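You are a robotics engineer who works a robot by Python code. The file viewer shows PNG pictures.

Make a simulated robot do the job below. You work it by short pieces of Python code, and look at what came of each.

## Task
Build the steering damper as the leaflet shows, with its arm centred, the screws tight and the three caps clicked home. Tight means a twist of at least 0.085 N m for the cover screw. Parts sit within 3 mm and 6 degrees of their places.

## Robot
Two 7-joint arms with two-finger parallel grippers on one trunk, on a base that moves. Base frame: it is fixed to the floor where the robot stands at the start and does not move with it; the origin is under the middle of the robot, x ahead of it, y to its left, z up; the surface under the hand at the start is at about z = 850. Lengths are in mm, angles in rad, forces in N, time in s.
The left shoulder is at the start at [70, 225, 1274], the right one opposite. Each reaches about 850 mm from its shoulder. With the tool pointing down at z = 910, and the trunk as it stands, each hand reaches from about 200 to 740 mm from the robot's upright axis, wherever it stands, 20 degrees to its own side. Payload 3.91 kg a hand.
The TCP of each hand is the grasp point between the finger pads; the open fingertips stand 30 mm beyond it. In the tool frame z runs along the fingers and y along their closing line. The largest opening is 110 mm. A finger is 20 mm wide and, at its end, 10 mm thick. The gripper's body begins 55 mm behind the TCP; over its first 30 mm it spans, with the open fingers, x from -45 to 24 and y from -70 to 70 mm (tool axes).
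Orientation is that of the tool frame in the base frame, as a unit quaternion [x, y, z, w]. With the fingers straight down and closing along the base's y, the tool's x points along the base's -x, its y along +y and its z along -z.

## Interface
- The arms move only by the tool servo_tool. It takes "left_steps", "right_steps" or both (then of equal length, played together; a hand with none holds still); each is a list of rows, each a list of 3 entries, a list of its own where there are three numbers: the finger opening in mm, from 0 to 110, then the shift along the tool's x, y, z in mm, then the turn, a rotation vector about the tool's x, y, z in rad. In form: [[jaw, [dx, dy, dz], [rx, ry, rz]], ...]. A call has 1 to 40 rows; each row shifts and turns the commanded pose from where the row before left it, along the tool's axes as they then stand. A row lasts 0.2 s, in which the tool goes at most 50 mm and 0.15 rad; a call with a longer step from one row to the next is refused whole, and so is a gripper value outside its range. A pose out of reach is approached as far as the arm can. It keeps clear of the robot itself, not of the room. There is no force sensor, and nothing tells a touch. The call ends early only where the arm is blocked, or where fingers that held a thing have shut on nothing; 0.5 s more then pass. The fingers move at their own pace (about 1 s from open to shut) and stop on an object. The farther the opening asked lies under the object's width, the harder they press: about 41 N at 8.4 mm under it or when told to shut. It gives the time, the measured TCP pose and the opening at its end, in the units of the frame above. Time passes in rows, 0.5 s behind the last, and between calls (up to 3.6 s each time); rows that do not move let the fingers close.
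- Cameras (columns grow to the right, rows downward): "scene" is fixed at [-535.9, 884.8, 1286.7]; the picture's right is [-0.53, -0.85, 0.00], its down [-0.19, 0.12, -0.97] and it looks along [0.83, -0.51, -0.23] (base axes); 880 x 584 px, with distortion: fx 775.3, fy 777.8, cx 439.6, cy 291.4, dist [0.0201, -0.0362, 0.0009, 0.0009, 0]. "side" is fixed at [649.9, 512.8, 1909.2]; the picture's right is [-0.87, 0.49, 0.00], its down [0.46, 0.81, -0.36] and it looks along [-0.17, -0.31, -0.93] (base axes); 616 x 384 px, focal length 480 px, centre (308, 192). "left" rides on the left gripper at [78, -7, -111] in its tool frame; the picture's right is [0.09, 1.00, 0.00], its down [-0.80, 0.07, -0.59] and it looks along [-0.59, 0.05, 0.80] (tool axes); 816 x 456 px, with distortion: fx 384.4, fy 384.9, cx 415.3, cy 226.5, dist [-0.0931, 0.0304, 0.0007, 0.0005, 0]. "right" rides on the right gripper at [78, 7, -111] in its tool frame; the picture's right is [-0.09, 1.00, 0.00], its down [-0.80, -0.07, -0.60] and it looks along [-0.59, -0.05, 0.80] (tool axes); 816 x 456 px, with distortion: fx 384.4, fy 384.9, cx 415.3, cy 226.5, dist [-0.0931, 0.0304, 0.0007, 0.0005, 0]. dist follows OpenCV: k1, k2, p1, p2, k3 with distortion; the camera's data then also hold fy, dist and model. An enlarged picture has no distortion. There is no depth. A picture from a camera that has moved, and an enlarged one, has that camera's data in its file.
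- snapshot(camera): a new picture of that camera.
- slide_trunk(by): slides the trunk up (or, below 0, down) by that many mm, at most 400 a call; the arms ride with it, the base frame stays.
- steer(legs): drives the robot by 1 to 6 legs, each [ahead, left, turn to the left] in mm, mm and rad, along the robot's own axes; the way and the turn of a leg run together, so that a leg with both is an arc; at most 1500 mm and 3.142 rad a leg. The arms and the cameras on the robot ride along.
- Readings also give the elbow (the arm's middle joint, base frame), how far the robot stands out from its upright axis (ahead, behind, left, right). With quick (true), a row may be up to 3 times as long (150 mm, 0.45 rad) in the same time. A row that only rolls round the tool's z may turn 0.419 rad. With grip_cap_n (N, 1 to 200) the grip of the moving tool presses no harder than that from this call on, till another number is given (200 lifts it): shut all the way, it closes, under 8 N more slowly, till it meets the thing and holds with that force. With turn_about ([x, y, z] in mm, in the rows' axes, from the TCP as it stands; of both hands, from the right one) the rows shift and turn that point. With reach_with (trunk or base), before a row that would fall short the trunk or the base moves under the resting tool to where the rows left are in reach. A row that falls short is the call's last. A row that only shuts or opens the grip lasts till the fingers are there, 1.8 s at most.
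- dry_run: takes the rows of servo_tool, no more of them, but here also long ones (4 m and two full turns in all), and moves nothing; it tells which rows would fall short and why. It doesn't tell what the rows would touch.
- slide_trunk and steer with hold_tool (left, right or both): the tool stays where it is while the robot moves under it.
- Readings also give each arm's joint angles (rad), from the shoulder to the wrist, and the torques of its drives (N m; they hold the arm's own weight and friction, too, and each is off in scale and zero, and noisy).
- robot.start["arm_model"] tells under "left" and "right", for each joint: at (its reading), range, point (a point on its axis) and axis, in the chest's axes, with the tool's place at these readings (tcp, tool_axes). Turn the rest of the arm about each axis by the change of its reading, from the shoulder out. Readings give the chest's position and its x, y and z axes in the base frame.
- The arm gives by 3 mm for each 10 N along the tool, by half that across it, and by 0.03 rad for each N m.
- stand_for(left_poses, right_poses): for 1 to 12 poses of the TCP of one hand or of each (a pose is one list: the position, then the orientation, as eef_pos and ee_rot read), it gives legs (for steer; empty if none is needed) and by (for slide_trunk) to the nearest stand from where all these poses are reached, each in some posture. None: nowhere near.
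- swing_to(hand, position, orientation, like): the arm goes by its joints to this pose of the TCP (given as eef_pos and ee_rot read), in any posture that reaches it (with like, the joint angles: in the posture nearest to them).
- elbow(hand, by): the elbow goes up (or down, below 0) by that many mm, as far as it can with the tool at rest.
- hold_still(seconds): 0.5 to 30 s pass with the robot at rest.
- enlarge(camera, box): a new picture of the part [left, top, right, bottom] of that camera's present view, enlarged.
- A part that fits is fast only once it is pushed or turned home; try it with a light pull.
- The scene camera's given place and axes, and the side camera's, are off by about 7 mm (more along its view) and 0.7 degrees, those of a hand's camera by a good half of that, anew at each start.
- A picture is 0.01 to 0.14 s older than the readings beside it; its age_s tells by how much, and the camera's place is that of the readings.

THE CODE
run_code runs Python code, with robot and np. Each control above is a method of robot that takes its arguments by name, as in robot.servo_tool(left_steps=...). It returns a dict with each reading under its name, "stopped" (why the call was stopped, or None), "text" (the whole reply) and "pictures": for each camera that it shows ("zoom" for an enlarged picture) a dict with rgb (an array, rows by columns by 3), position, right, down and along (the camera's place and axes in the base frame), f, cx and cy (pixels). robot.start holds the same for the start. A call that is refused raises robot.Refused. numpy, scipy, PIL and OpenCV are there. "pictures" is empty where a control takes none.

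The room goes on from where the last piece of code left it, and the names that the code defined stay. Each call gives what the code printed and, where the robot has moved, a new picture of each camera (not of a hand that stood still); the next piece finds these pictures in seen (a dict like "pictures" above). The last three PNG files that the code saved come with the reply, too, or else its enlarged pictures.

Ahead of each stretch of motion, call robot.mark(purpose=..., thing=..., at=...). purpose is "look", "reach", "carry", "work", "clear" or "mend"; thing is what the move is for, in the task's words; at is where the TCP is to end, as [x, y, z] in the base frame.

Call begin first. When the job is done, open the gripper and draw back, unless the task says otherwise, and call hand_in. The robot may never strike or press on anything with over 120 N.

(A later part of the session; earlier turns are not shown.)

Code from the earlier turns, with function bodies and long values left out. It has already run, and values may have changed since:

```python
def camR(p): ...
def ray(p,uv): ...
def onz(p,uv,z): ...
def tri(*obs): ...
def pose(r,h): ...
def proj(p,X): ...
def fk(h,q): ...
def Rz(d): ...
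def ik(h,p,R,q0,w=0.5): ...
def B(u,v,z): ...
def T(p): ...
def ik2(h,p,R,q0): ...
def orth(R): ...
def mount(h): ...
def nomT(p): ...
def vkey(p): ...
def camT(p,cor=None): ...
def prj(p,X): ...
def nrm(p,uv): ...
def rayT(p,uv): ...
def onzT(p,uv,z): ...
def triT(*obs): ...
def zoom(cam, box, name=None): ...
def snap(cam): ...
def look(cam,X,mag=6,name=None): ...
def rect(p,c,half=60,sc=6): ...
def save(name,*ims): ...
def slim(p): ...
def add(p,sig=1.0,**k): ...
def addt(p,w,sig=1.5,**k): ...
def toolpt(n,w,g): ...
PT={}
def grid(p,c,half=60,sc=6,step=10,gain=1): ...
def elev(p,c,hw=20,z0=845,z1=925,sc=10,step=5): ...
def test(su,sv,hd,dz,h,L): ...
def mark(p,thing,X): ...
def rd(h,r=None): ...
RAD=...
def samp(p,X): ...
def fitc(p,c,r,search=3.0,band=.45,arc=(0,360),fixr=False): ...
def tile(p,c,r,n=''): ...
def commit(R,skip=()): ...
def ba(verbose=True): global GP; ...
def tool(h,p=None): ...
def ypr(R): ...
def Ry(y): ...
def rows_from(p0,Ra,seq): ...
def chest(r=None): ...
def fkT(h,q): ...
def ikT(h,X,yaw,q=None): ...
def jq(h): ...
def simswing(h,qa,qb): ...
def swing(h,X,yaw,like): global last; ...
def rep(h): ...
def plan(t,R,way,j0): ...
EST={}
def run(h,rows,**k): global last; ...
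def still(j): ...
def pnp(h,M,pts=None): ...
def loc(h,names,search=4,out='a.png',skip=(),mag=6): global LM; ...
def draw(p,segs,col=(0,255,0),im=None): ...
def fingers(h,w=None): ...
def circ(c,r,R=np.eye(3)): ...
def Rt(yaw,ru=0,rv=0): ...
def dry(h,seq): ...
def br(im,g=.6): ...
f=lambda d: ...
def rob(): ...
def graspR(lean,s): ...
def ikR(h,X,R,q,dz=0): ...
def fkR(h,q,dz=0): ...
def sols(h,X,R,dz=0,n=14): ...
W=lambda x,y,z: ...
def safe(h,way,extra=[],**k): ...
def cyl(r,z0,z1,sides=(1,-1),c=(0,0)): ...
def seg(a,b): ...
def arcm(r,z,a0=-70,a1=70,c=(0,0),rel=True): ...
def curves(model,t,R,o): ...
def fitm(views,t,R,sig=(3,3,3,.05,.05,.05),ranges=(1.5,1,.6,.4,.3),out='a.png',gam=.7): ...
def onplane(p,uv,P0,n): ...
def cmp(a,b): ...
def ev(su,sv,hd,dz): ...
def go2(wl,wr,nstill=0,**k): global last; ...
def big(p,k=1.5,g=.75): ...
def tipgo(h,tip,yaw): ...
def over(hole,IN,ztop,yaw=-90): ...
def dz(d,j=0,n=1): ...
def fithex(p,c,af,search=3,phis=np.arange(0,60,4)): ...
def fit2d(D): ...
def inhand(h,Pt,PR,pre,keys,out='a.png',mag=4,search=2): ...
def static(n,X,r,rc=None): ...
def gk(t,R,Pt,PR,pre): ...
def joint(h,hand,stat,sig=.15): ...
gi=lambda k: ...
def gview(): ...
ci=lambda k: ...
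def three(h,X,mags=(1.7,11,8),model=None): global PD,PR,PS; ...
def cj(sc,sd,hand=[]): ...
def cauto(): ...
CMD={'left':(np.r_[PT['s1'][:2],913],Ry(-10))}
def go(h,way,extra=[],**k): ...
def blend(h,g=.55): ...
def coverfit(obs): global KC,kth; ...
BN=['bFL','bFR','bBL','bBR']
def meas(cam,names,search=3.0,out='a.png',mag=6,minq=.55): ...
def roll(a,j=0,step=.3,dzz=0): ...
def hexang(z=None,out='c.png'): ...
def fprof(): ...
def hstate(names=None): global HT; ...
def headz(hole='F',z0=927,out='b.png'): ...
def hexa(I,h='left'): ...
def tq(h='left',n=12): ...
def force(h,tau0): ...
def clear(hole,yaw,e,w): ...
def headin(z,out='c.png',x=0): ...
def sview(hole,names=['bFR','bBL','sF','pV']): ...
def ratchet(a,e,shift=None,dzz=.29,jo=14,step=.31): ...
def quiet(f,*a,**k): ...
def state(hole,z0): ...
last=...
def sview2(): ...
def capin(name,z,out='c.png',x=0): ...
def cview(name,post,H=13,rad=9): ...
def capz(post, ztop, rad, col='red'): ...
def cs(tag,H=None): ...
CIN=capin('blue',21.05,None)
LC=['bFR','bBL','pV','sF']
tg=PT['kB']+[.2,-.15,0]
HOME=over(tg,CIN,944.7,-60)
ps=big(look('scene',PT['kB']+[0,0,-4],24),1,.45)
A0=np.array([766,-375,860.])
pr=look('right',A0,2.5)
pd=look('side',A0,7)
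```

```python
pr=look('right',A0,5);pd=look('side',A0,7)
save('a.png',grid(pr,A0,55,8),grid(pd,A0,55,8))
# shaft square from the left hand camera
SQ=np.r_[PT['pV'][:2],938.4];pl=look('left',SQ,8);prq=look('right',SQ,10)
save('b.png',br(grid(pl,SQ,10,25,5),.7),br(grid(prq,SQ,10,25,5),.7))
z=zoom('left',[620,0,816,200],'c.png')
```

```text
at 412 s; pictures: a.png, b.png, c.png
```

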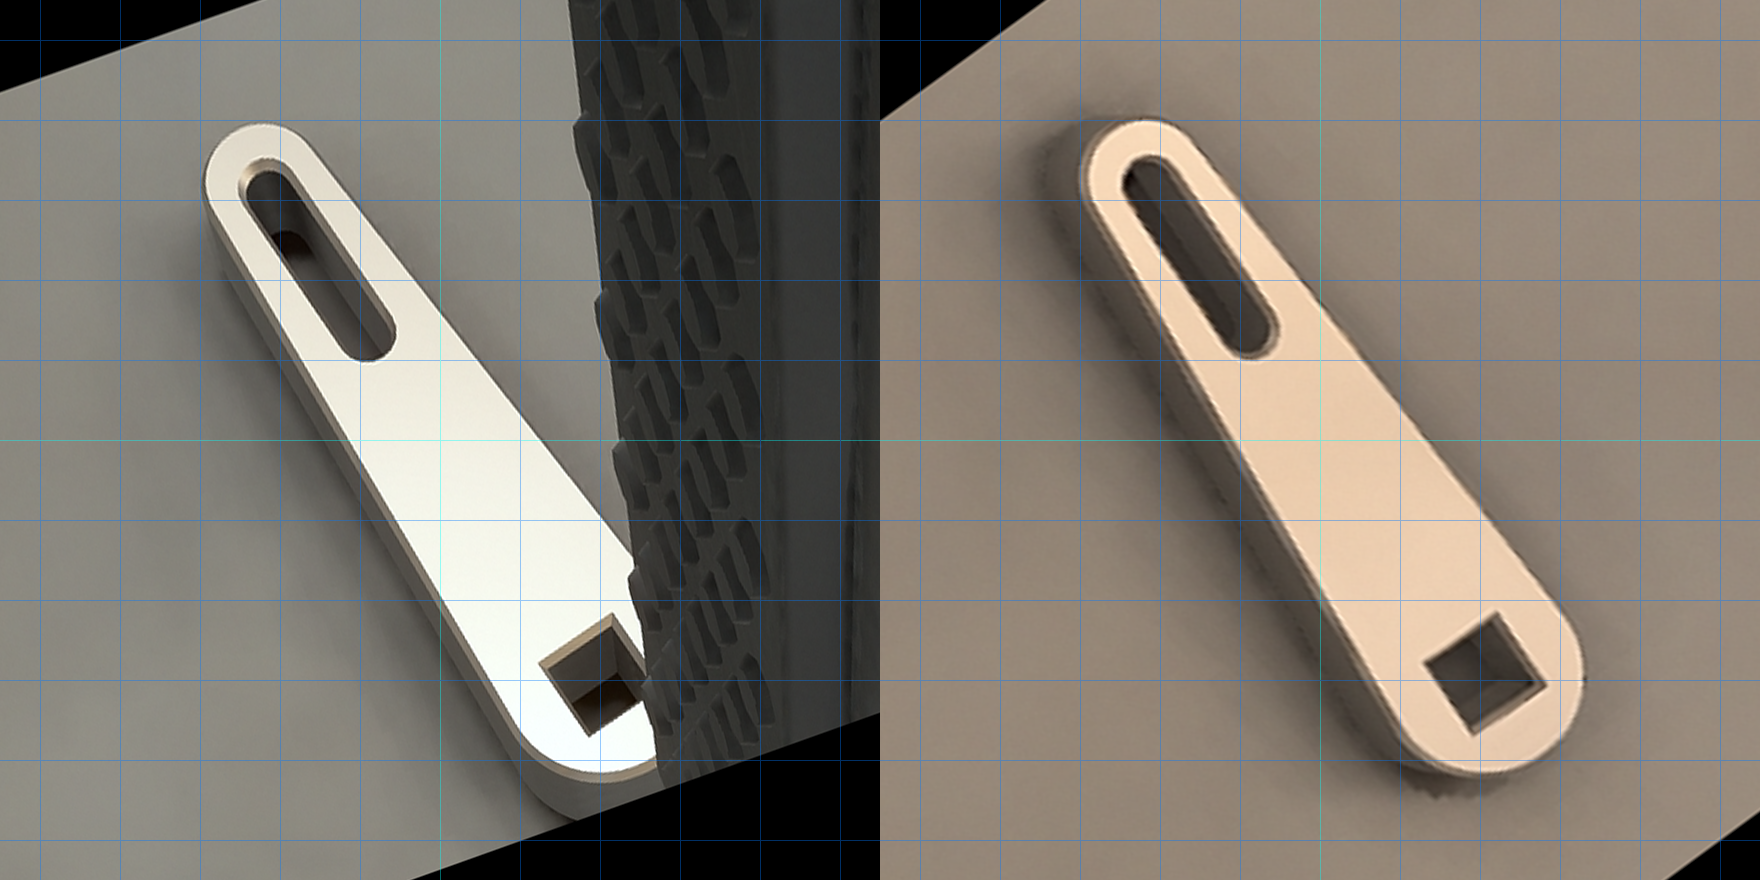

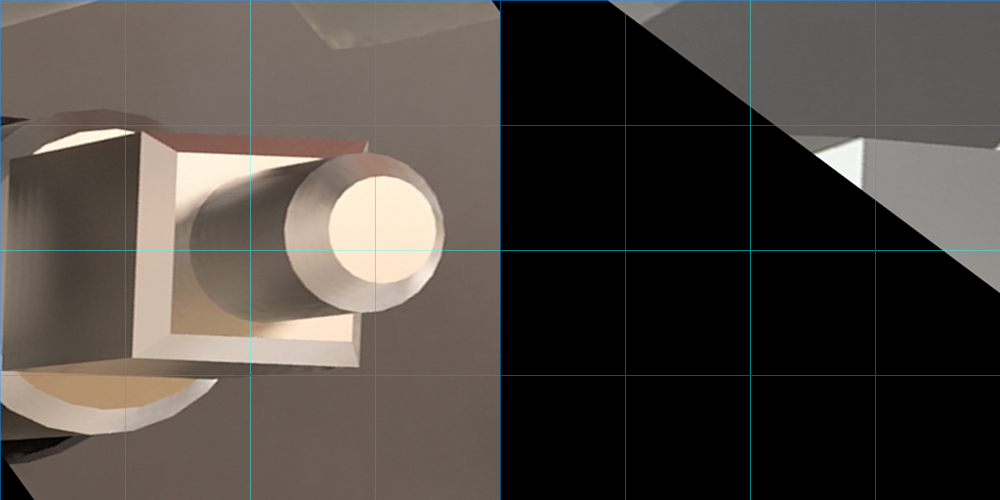

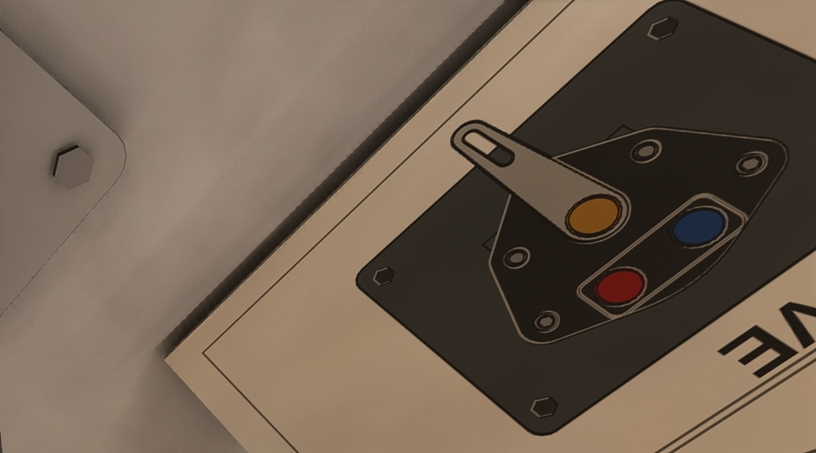

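```python
ASQ=np.array([736.7,-395.3,860.5]);ath=34.3
AG=ASQ+22*np.array([np.cos(np.radians(ath)),np.sin(np.radians(ath)),0])
t,R=EST['left'];X=np.r_[PT['gold'][:2],912.]
wl=[(t+[0,0,20],R,27,11),(t+[-8,30,32],-60,34,32,14),((520,110,958),-60,34,44,30),((X[0]+2,X[1]-10,928),-60,34,38,20),(X,-60,34,10)]
wr=[((AG[0]-14,AG[1]-1,945),ath-1,42,22,20),((AG[0],AG[1],915),ath,42,14,10),((AG[0],AG[1],898),ath,42,8)]
rl=plan(*EST['left'],wl,0);rr=plan(*EST['right'],wr,0);print(len(rl),len(rr))
print(robot.dry_run(left_steps=rl)['text'][:300])
w2=wr+[((AG[0],AG[1],882),ath,42,15),((AG[0],AG[1],900),ath,0,18),((660,-270,985),110,0,40),((545,-140,995),177.5,0,40),((542,-135,960),177.5,0,40)]
r2=plan(*EST['right'],w2,0);print(len(r2),robot.dry_run(right_steps=r2[:40])['text'][:400])
print(ikT('left',X,-60))
```

```text
15 14
every row is in reach
37 right hand would fall short: row 32, 33, 34, 35, 36 (row 32: the arm would meet the other arm; short by 7.0 mm and 0.052 rad; the last pose is in reach with the trunk moved by -350.0 mm; with reach_with the robot looks for a place from which the rows are in reach)
(array([ 1.81,  1.32, -2.2 ,  2.18, -1.2 , -0.17,  1.25]), np.float64(0.026738511534876486), np.float64(0.2611960786561516))
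at 412 s; pictures: scene, side
```

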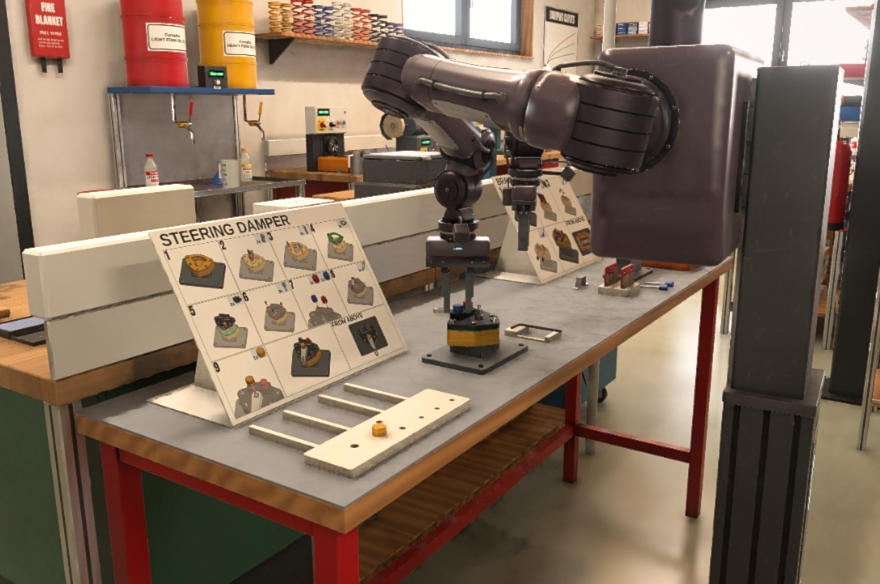

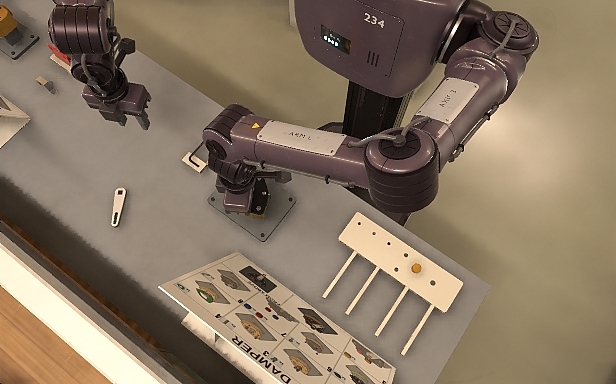

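```python
X=np.r_[PT['gold'][:2],917.]
wl=[(t+[0,0,20],R,27,11),(t+[-8,30,32],-60,34,32,14),((520,110,958),-60,34,44,30),((X[0]+2,X[1]-10,930),-60,34,38,20),(X,-60,34,9)]
mark('reach','arm',np.r_[AG[:2],882.7])
go2(wl,wr,2);CMD['left']=EST['left'];CMD['right']=EST['right']
pr=look('right',ASQ+[8,5,0],2.5);save('a.png',grid(pr,ASQ,30,14,5))
ps=look('scene',AG+[0,0,5],14);save('b.png',draw(ps,fingers('right')))
```

```text
t=415.9 stopped None left [484.28 258.09 914.1 ] [-60.18  -0.08   0.08] w 33.8 q [ 1.86  1.32 -2.24  2.2  -1.21 -0.17  1.27] tau [6.56, -2.19, 4.49, 1.14, 0.04, 0.08, -0.01] chest z 1268.0
t=415.9 stopped None right [ 757.55 -381.85  899.  ] [34.33 -0.1   0.24] w 43.1 q [ 1.68  0.75 -2.15  1.22 -1.11  0.24  1.56] tau [16.6, -1.34, 7.08, -2.51, -0.03, 0.05, -0.01] chest z 1268.0
at 416 s; pictures: scene, right, left, side, a.png, b.png
```

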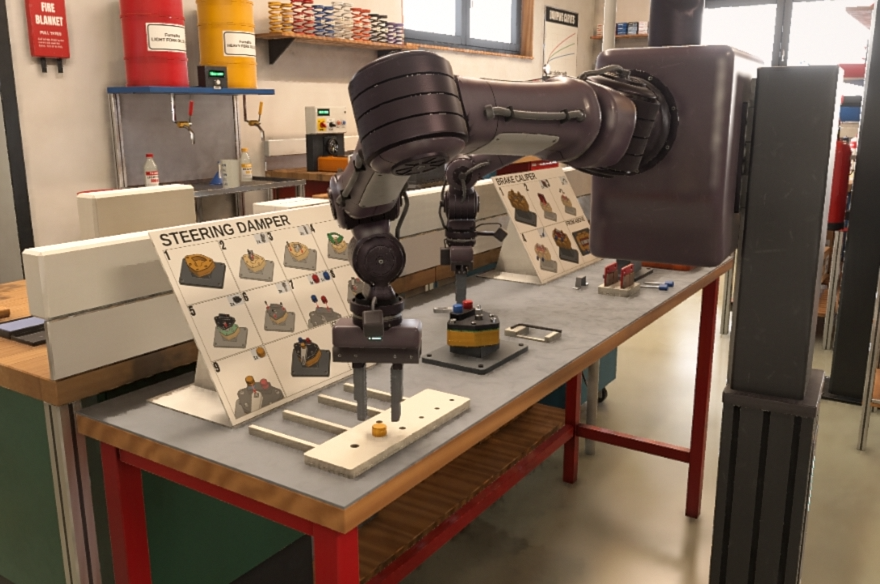

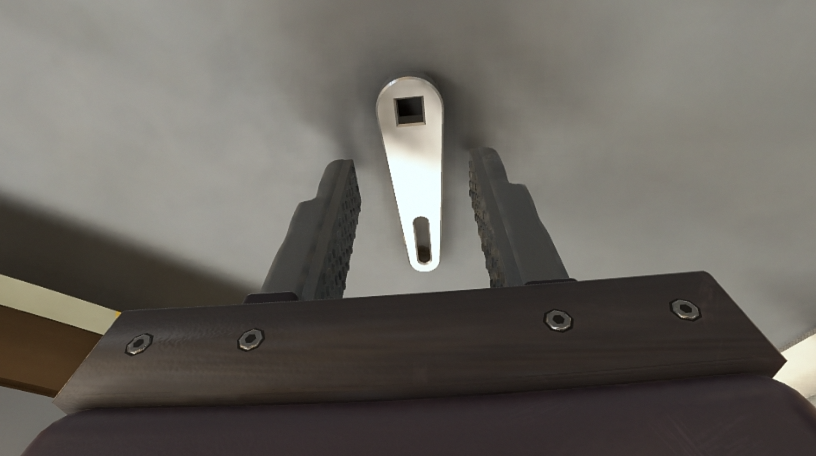

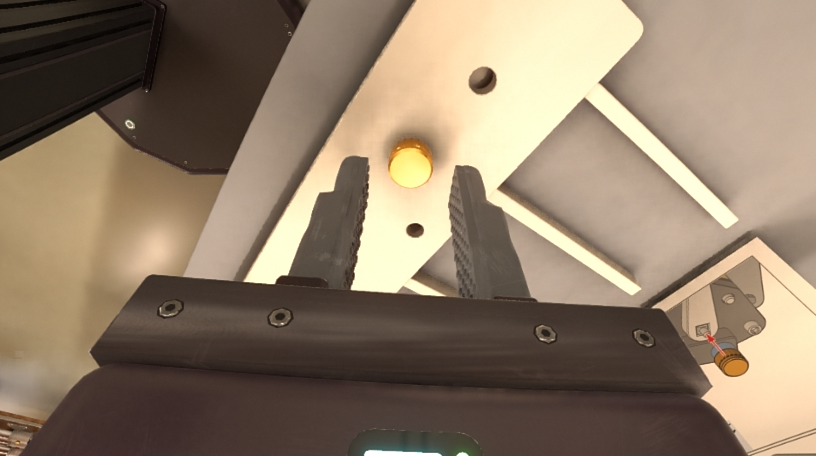

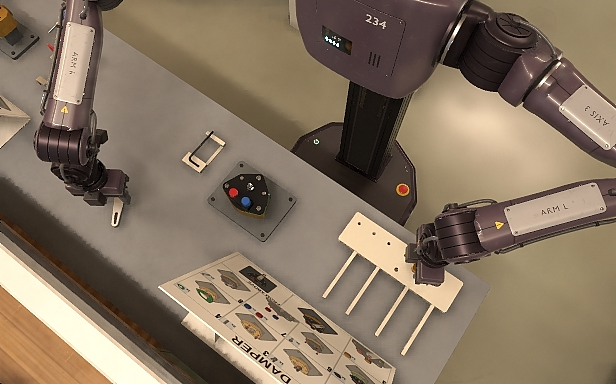

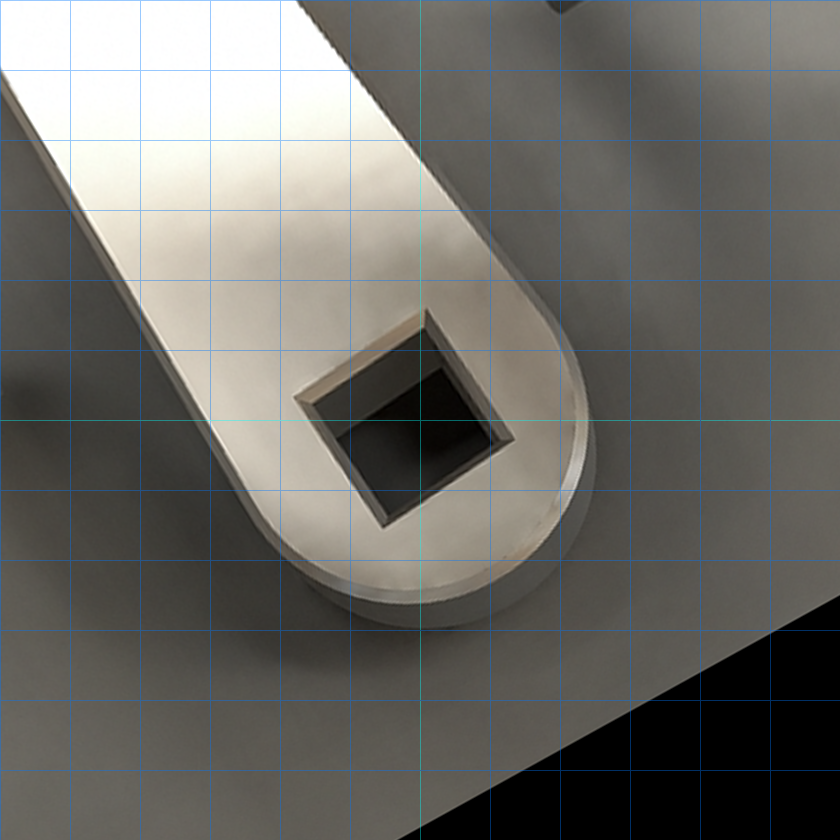

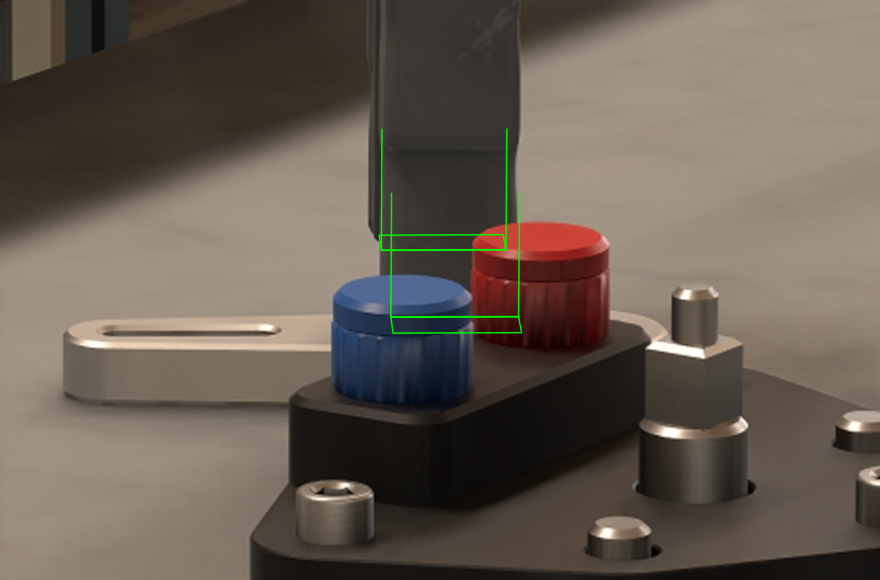

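```python
t,R=tool('right');print(t,ypr(R))
sq=np.array([736.8,-394.15,860.5]);print('square in tool',R.T@(sq-t))
EST['right']=(t,R);blend('right',.7)
G=sq+22*np.array([np.cos(np.radians(ath)),np.sin(np.radians(ath)),0]);G[2]=883.3
safe('right',[(G,ath,36,4.2)],still(36)*2)
# arm model: origin at the square's centre on the top face, x toward the slot
def armmodel(a=5.5,r1=12.3,r2=7.3,L=74,s0=52,rs=3.7,full=True):
    m=[seg((-a,-a+.6,0),(-a,a-.6,0)),seg((a,-a+.6,0),(a,a-.6,0)),seg((-a+.6,a,0),(a-.6,a,0)),seg((-a+.6,-a,0),(a-.6,-a,0))]
    m+=[('arc',r1,0,95,265,(0,0),False)]
    if full:
        for s in(1,-1): m+=[seg((40,s*(r1-(r1-r2)*40/L),0),(L,s*r2,0)),seg((s0,s*rs,0),(L,s*rs,0))]
        m+=[('arc',rs,0,100,260,(s0,0),False)]
    return m
t,R=tool('right');pr=look('right',sq+[14,10,0],2)
ta,Ra=fitm([(big(pr,1.5,1),armmodel())],sq+[0,0,.4],Rz(ath),sig=(3,3,2,.005,.005,.05),ranges=(2,1.2,.6,.4,.3))
print('square in tool',R.T@(ta-t),'dir',np.degrees(np.arctan2(*(R.T@-Ra[:,0])[[1,0]])),'tool',t)
```

```text
[ 755.82 -382.26  900.33] [34.26  0.02  0.08]
square in tool [22.43  0.83 39.82]
t=417.2 stopped None right [ 755.26 -381.56  880.7 ] [34.33  0.01  0.11] w 35.8 q [ 1.63  0.73 -2.15  1.2  -1.08  0.23  1.56] tau [17.47, -0.01, 6.57, -1.91, -0.05, -0.04, 0.03] chest z 1268.0
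fit: d [-1.13 -0.92  1.14] [-0.36  0.25 -0.04] inl 0.86 med 0.033
square in tool [23.98 -0.52 19.7 ] dir 0.07500478639969502 tool [ 755.22 -381.16  881.73]
at 417 s; pictures: scene, right, side, a.png
```

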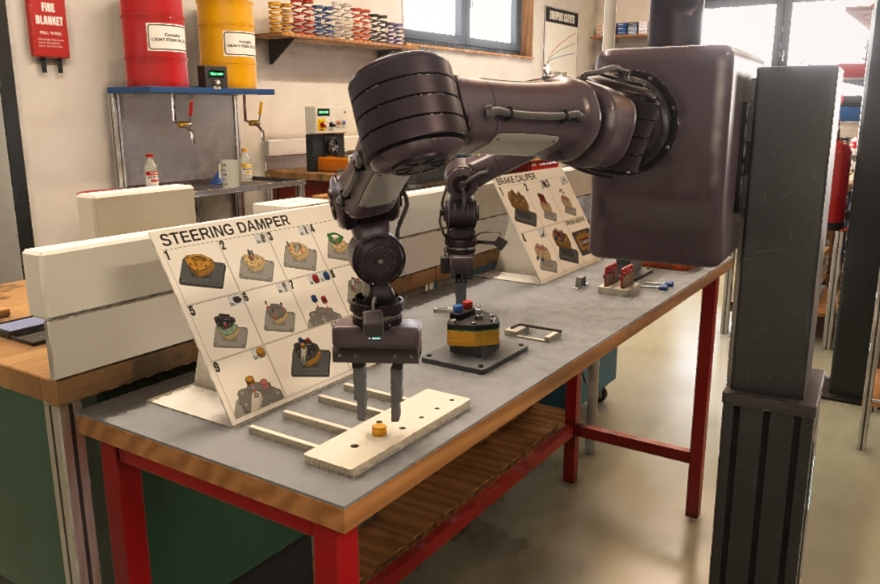

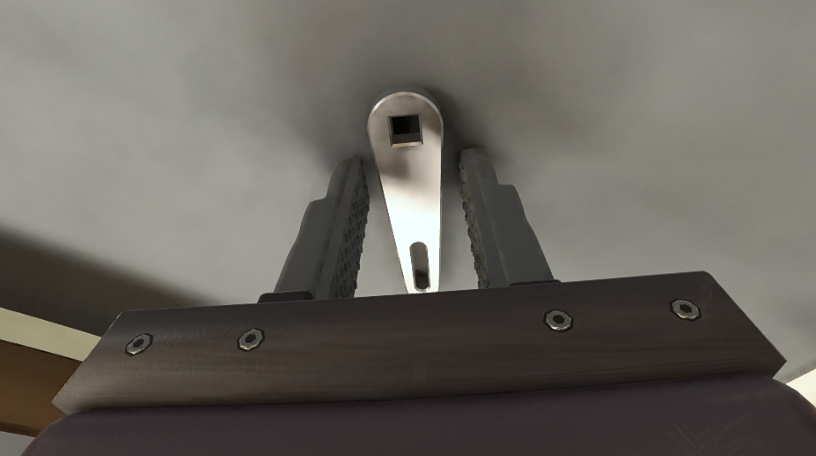

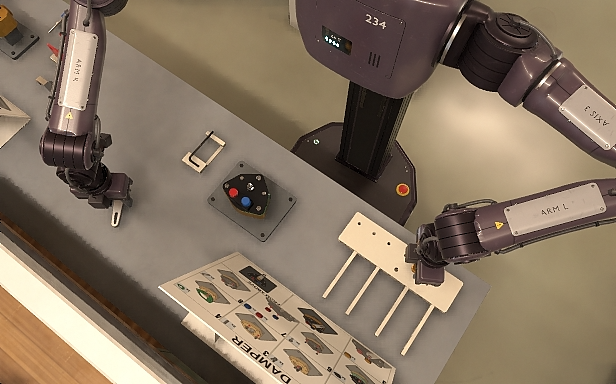

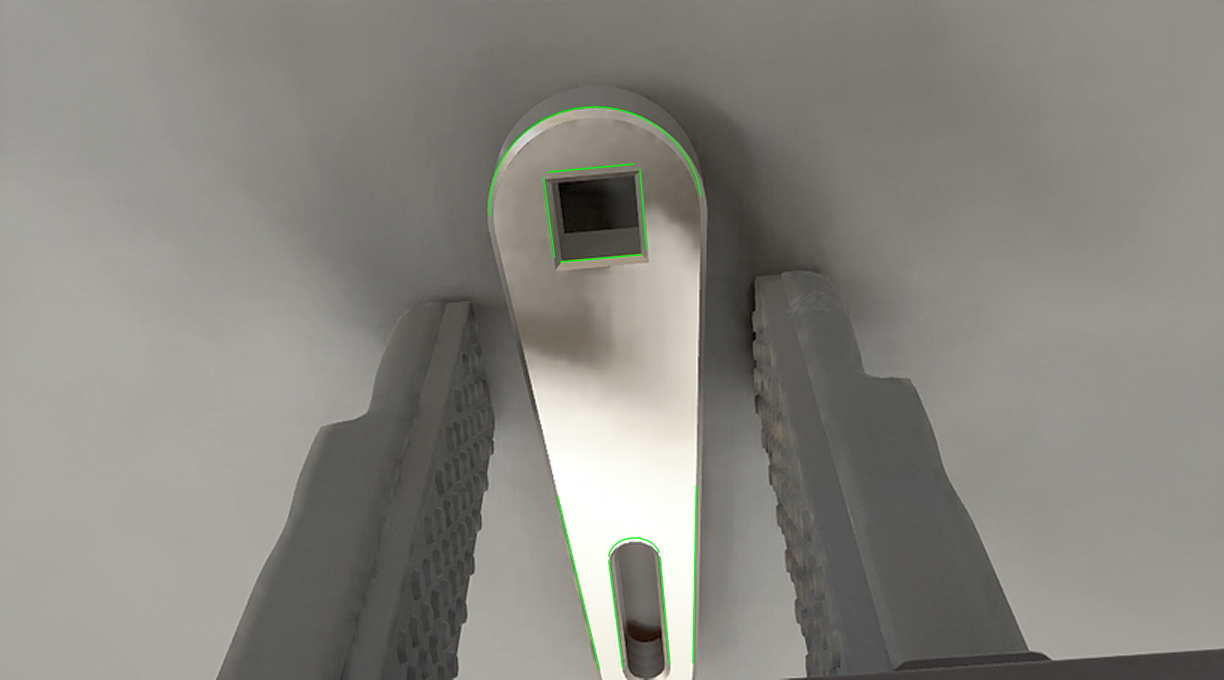

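```python
run('right',dz(-.9,32)+still(0))
t,R=tool('right')
def armin(I0,yaw0=0,out='a.png',sz=.01):
    t,R=tool('right');X=t+R@I0;pr=look('right',t+R@(I0+[-20,0,0]),2)
    Ra=R@np.diag([-1,1,-1.])@Rz(yaw0)
    ta,Ra=fitm([(big(pr,1.5,1),armmodel())],X,Ra,sig=(2,2,sz,.002,.002,.05),ranges=(.7,.5,.35,.3),out=out)
    I=R.T@(ta-t);M=np.diag([-1,1,-1.])@R.T@Ra;y=np.degrees(np.arctan2(M[1,0],M[0,0]));print('square in tool',I,'arm yaw in tool (ccw) %.2f'%y);return I,y
AIN,ayaw=armin(np.array([22.3,0,21.4]))
X=t+R@AIN;pr=look('right',X,4);save('b.png',grid(pr,X,16,25,5))
```

```text
t=418.4 stopped None right [ 756.44 -380.9   882.3 ] [34.33  0.01  0.11] w 22.6 q [ 1.63  0.73 -2.14  1.2  -1.08  0.23  1.56] tau [16.72, -0.95, 6.69, -2.1, 0.0, 0.12, -0.02] chest z 1268.0
fit: d [-0.51 -0.35 -0.  ] [-0.19  0.46 -0.22] inl 0.85 med 0.034
square in tool [22.92 -0.   21.4 ] arm yaw in tool (ccw) -0.22
at 418 s; pictures: scene, right, side, a.png, b.png
```

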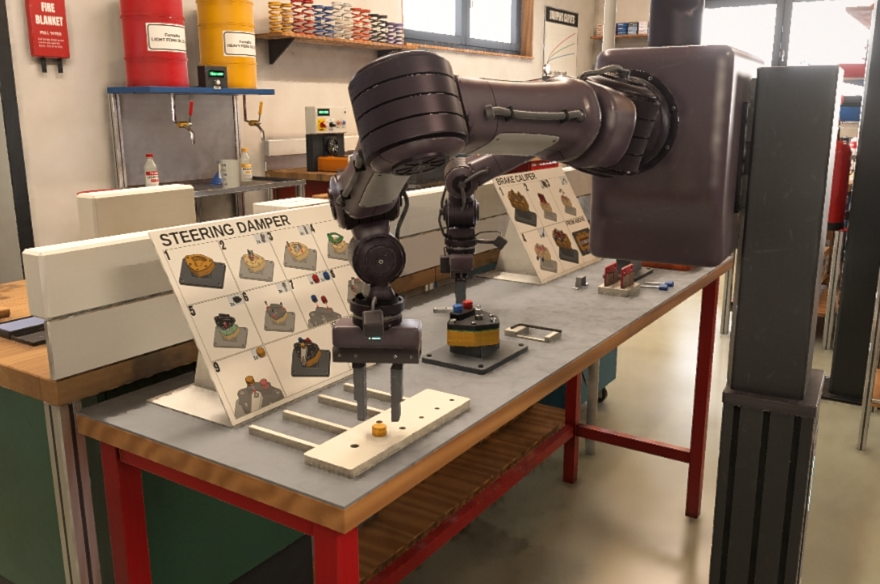

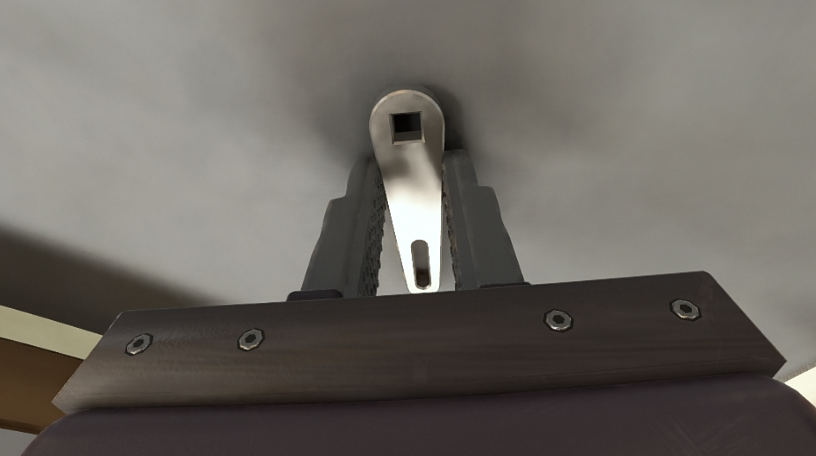

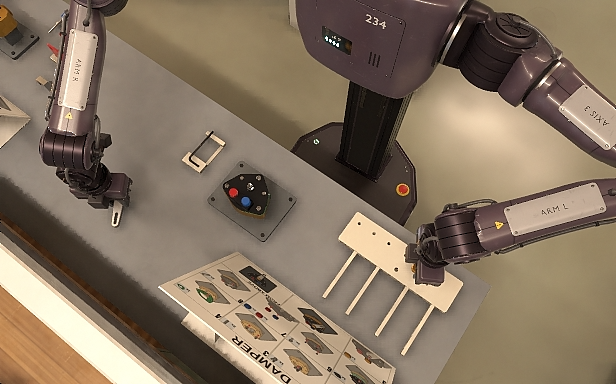

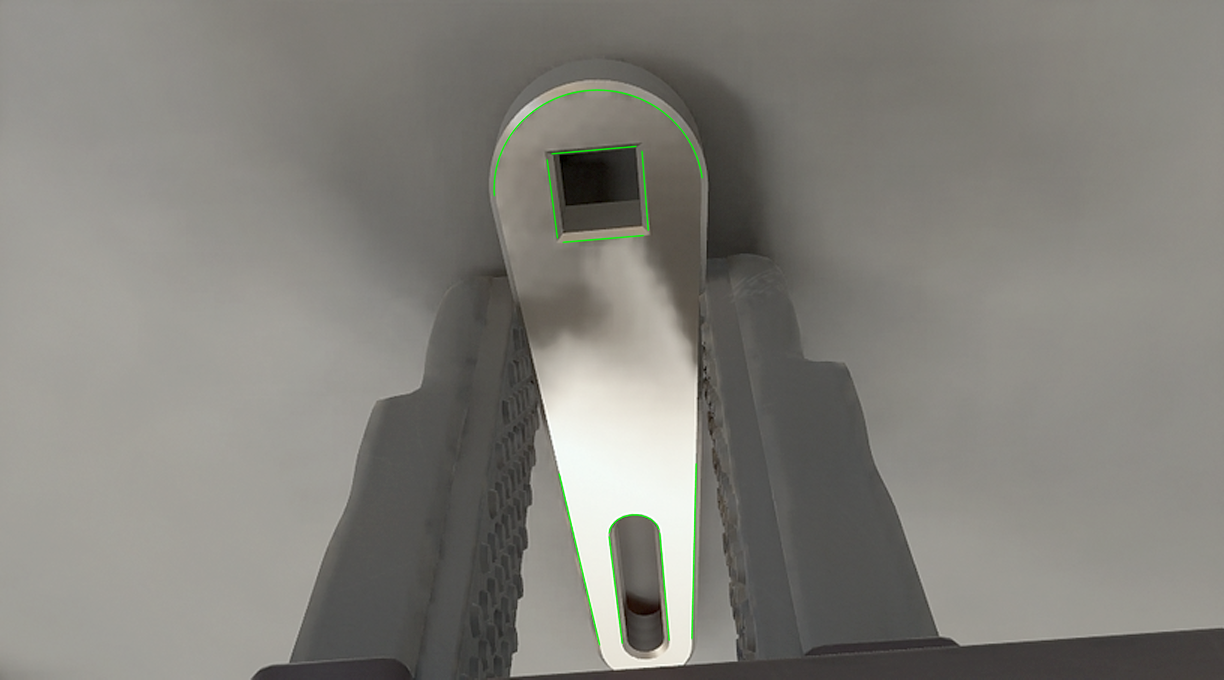

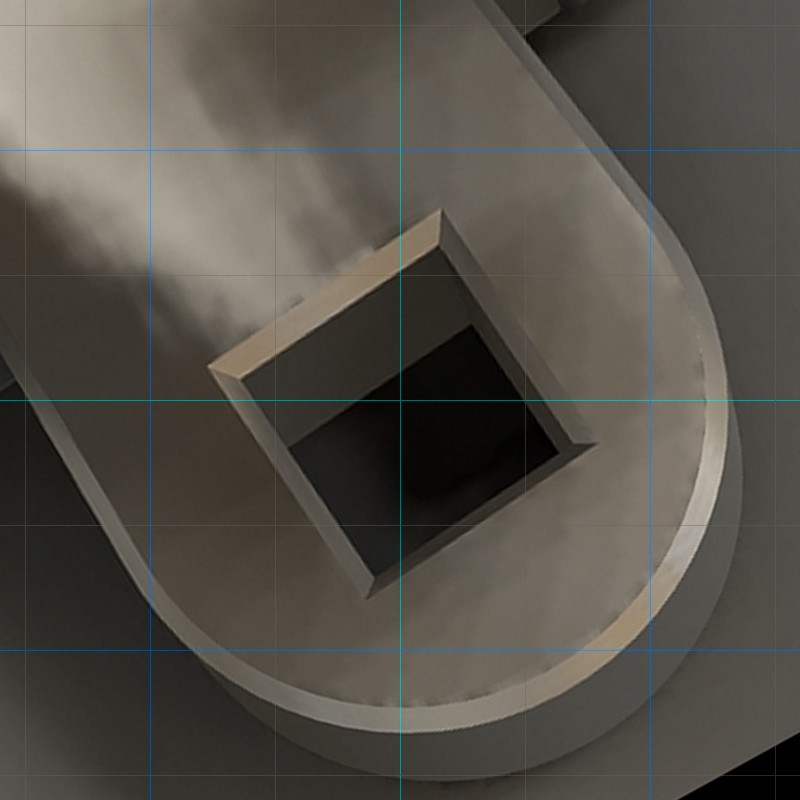

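```python
AIN=AIN+[.15,0,0]
t,R=tool('right');EST['right']=CMD['right']=(t,R)
YA=177.7
Xh=over(PT['pV'],AIN,960,YA)
mark('carry','arm',over(PT['pV'],AIN,938.4,YA))
way=[(t+[0,0,14],R,0,8,6),(t+[-28,30,75],62,0,25,20),((610,-215,1000),140,0,30,25),(Xh+[3,-3,16],YA-2,0,25,10),(Xh,YA,0,7)]
safe('right',way,still(0)*2)
PT['blueS']=np.r_[597.95,-119.3,944.7];RAD['blueS']=8
loc('right',BN+['sSL','sSR','redS','blueS'],search=4,mag=5,out='c.png')
AIN,ayaw=armin(AIN)
t,R=EST['right'];top=t+R@AIN;print('square top - pin top',top-PT['pV'])
ps=big(look('scene',PT['pV']+[-25,0,0],11),1.5,.6);save('b.png',draw(ps,curves(armmodel(),top,R@np.diag([-1,1,-1.])@Rz(ayaw),camT(ps)[0])))
```

```text
t=424.4 stopped None right [ 539.85 -135.93  976.6 ] [177.47  -0.31  -0.19] w 22.6 q [ 2.    0.46 -2.11  2.16 -1.08  0.13  0.18] tau [12.56, 0.41, 6.88, -1.32, 0.08, -0.11, -0.02] chest z 1269.2
bFL [-0.53  0.64] r4.40 q0.81 | bFR [-0.06  0.15] r4.38 q0.91 | sSL [-0.43  0.62] r4.79 q0.72 | sSR [-0.28  0.2 ] r4.74 q0.70 | redS [-1.    0.55] r8.18 q0.28 | blueS [-0.21  0.59] r8.03 q0.82 | 
pnp res mm 0.07 max 0.12
off from expected [-0.31 -1.27 -2.13] [-0.06 -0.15 -0.21]
TOOL right [ 540.65 -136.44  979.27] [177.49  -0.15  -0.06] tip [ 540.73 -136.47  949.27]
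fit: d [0.2  0.56 0.  ] [-0.02  0.14  0.41] inl 0.57 med 0.117
square in tool [23.24 -0.57 21.4 ] arm yaw in tool (ccw) 0.41
square top - pin top [-0.06 -0.81 11.54]
at 424 s; pictures: scene, right, side, c.png, a.png, b.png
```

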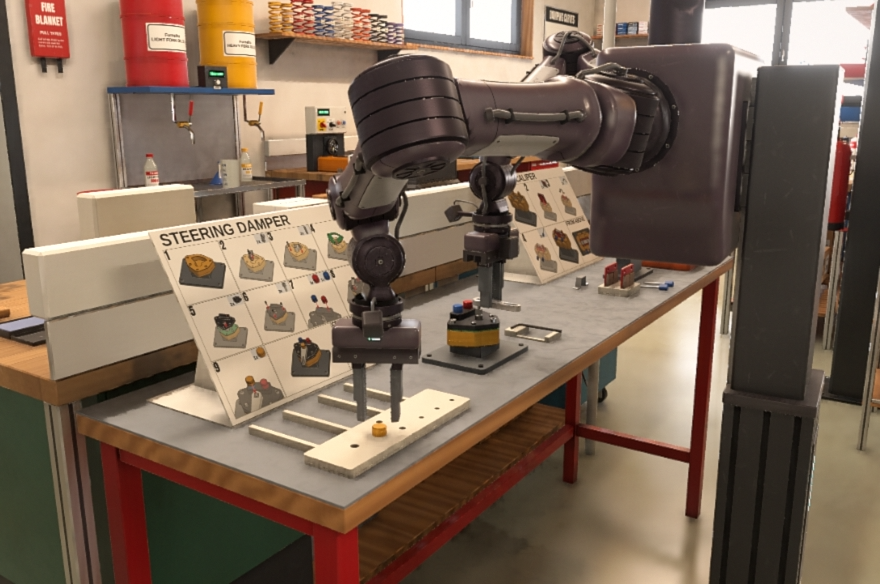

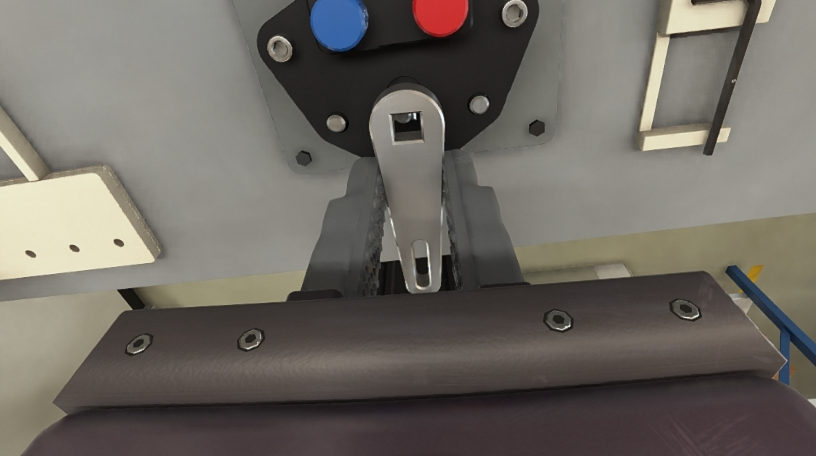

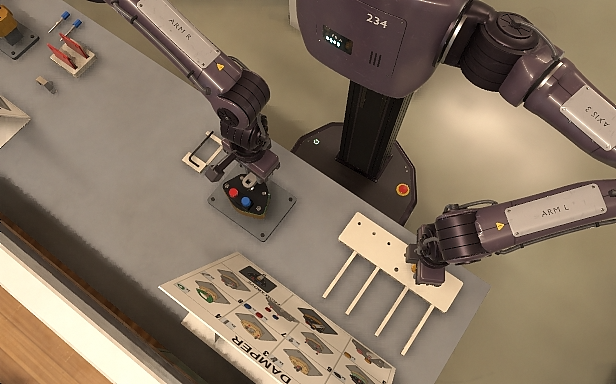

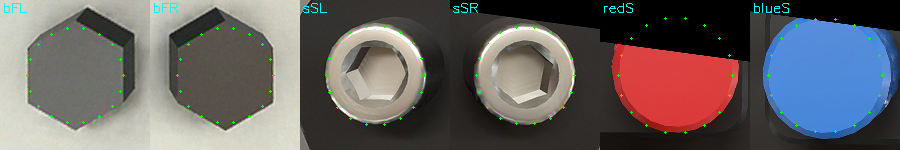

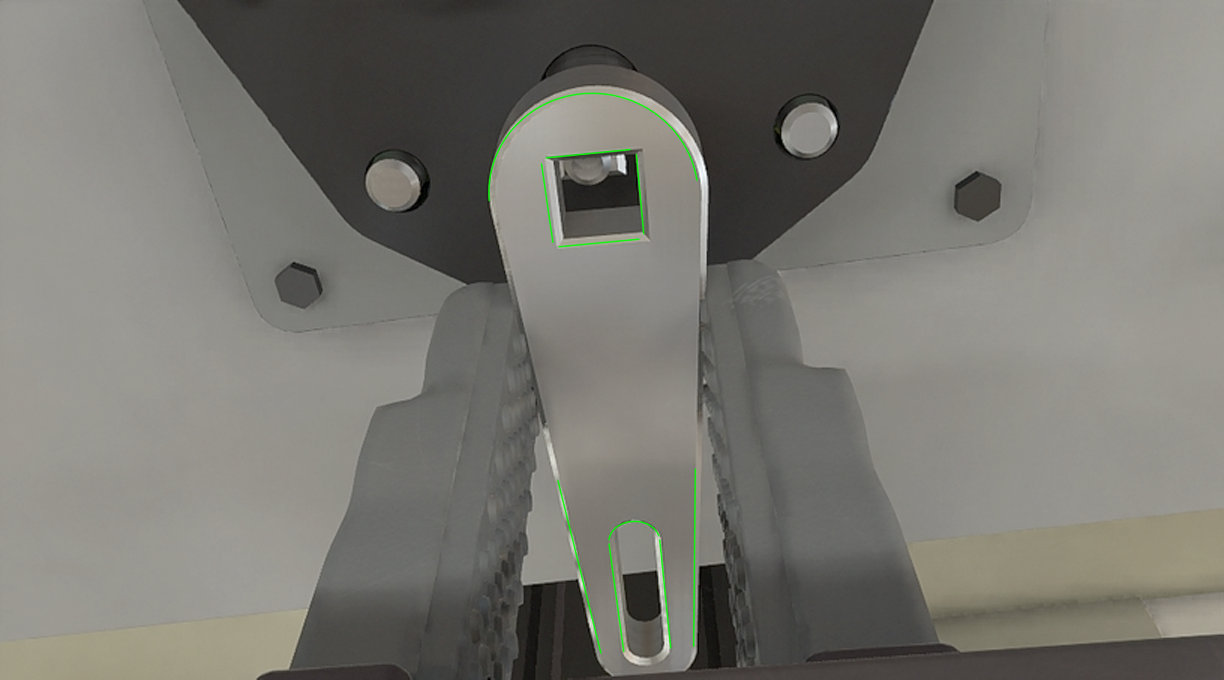

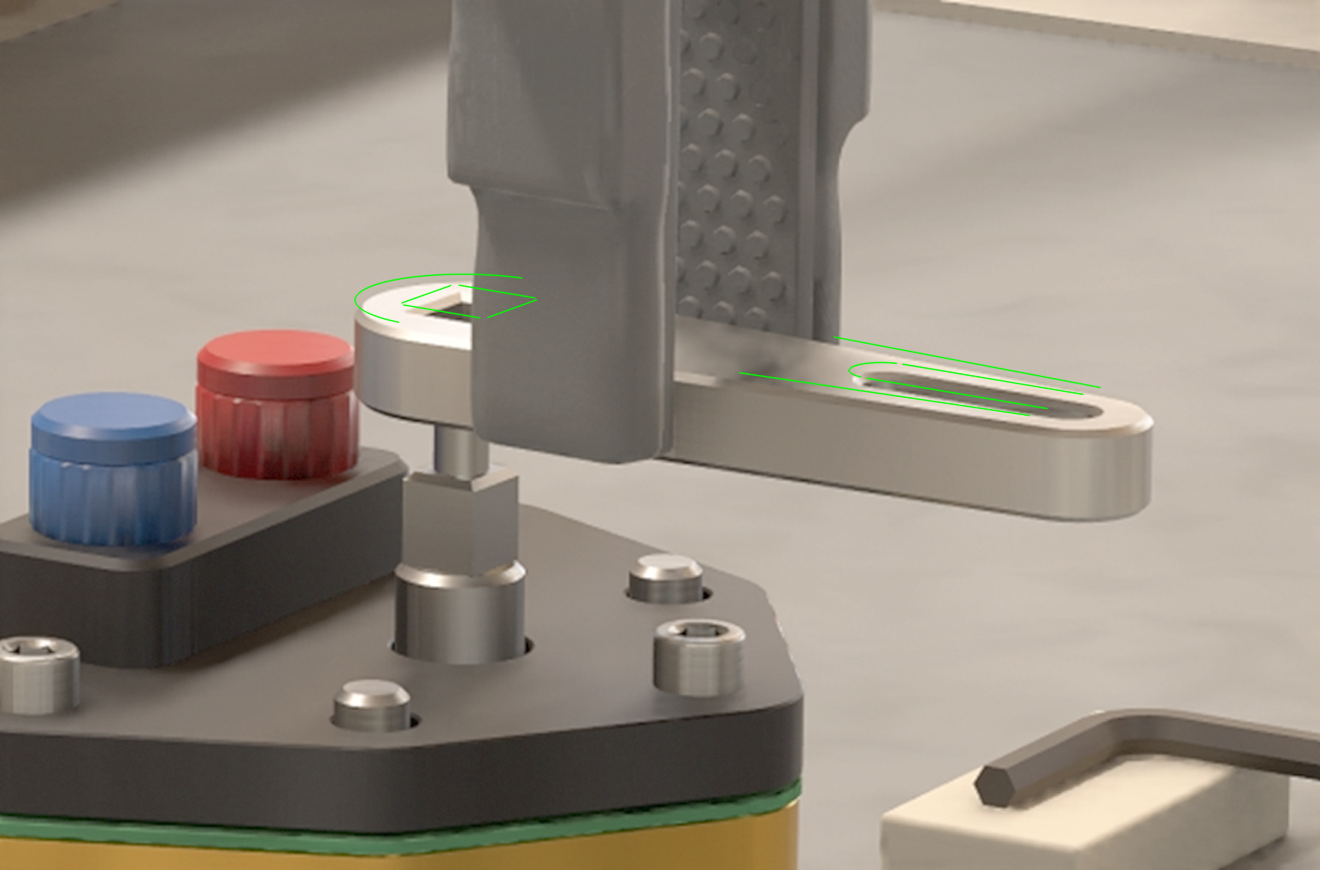

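```python
AIN=np.array([22.7,-.05,22.3]);ayaw=-.22
blend('right',.75)
safe('right',[(over(PT['pV'],AIN,956.2,YA),YA,0,1.5),(over(PT['pV'],AIN,950.0,YA),YA,0,2.2)],still(0)*2)
LA=['bFL','bFR','sSL','sSR','blueS']
def aview():
    loc('right',LA,search=3,mag=5,out=None);t,R=EST['right'];top=t+R@AIN;print('square top',top,'- pin top',top-PT['pV'])
    pr=look('right',top,6);c,r,q=fitc(pr,PT['pV'],2.03,1.5);print('pin seen',c-PT['pV'],r,q,'square - pin seen',top-c)
    save('a.png',br(grid(pr,top,9,40,1.5),.8))
    ps=big(look('scene',PT['pV']+[-25,0,-5],11),1.5,.6);save('b.png',draw(ps,curves(armmodel(),top,R@np.diag([-1,1,-1.])@Rz(ayaw),camT(ps)[0])))
aview();tauR=np.array(last['right_joint torques'])
```

```text
t=425.9 stopped None right [ 541.88 -134.89  970.9 ] [178.06  -0.2   -0.16] w 22.6 q [ 1.99  0.45 -2.13  2.15 -1.06  0.12  0.17] tau [13.38, 0.68, 6.94, -1.37, 0.03, -0.02, 0.0] chest z 1268.0
bFL [0.74 1.01] r4.37 q0.91 | bFR [0.65 1.24] r4.36 q0.91 | sSL [0.47 1.06] r4.75 q0.71 | sSR [0.34 1.28] r4.71 q0.76 | blueS [0.56 1.27] r7.96 q0.86 | 
pnp res mm 0.069 max 0.14
off from expected [-0.36 -0.73  0.24] [-0.17 -0.06  0.28]
TOOL right [ 540.97 -135.97  972.54] [177.98  -0.06  -0.17] tip [ 541.   -136.06  942.54]
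square top [ 563.68 -136.79  950.27] - pin top [-0.33 -0.69  3.88]
pin seen [0.13 0.13 0.  ] 2.012675381656298 0.9444444444444444 square - pin seen [-0.46 -0.82  3.88]
at 426 s; pictures: scene, right, side, a.png, b.png
```

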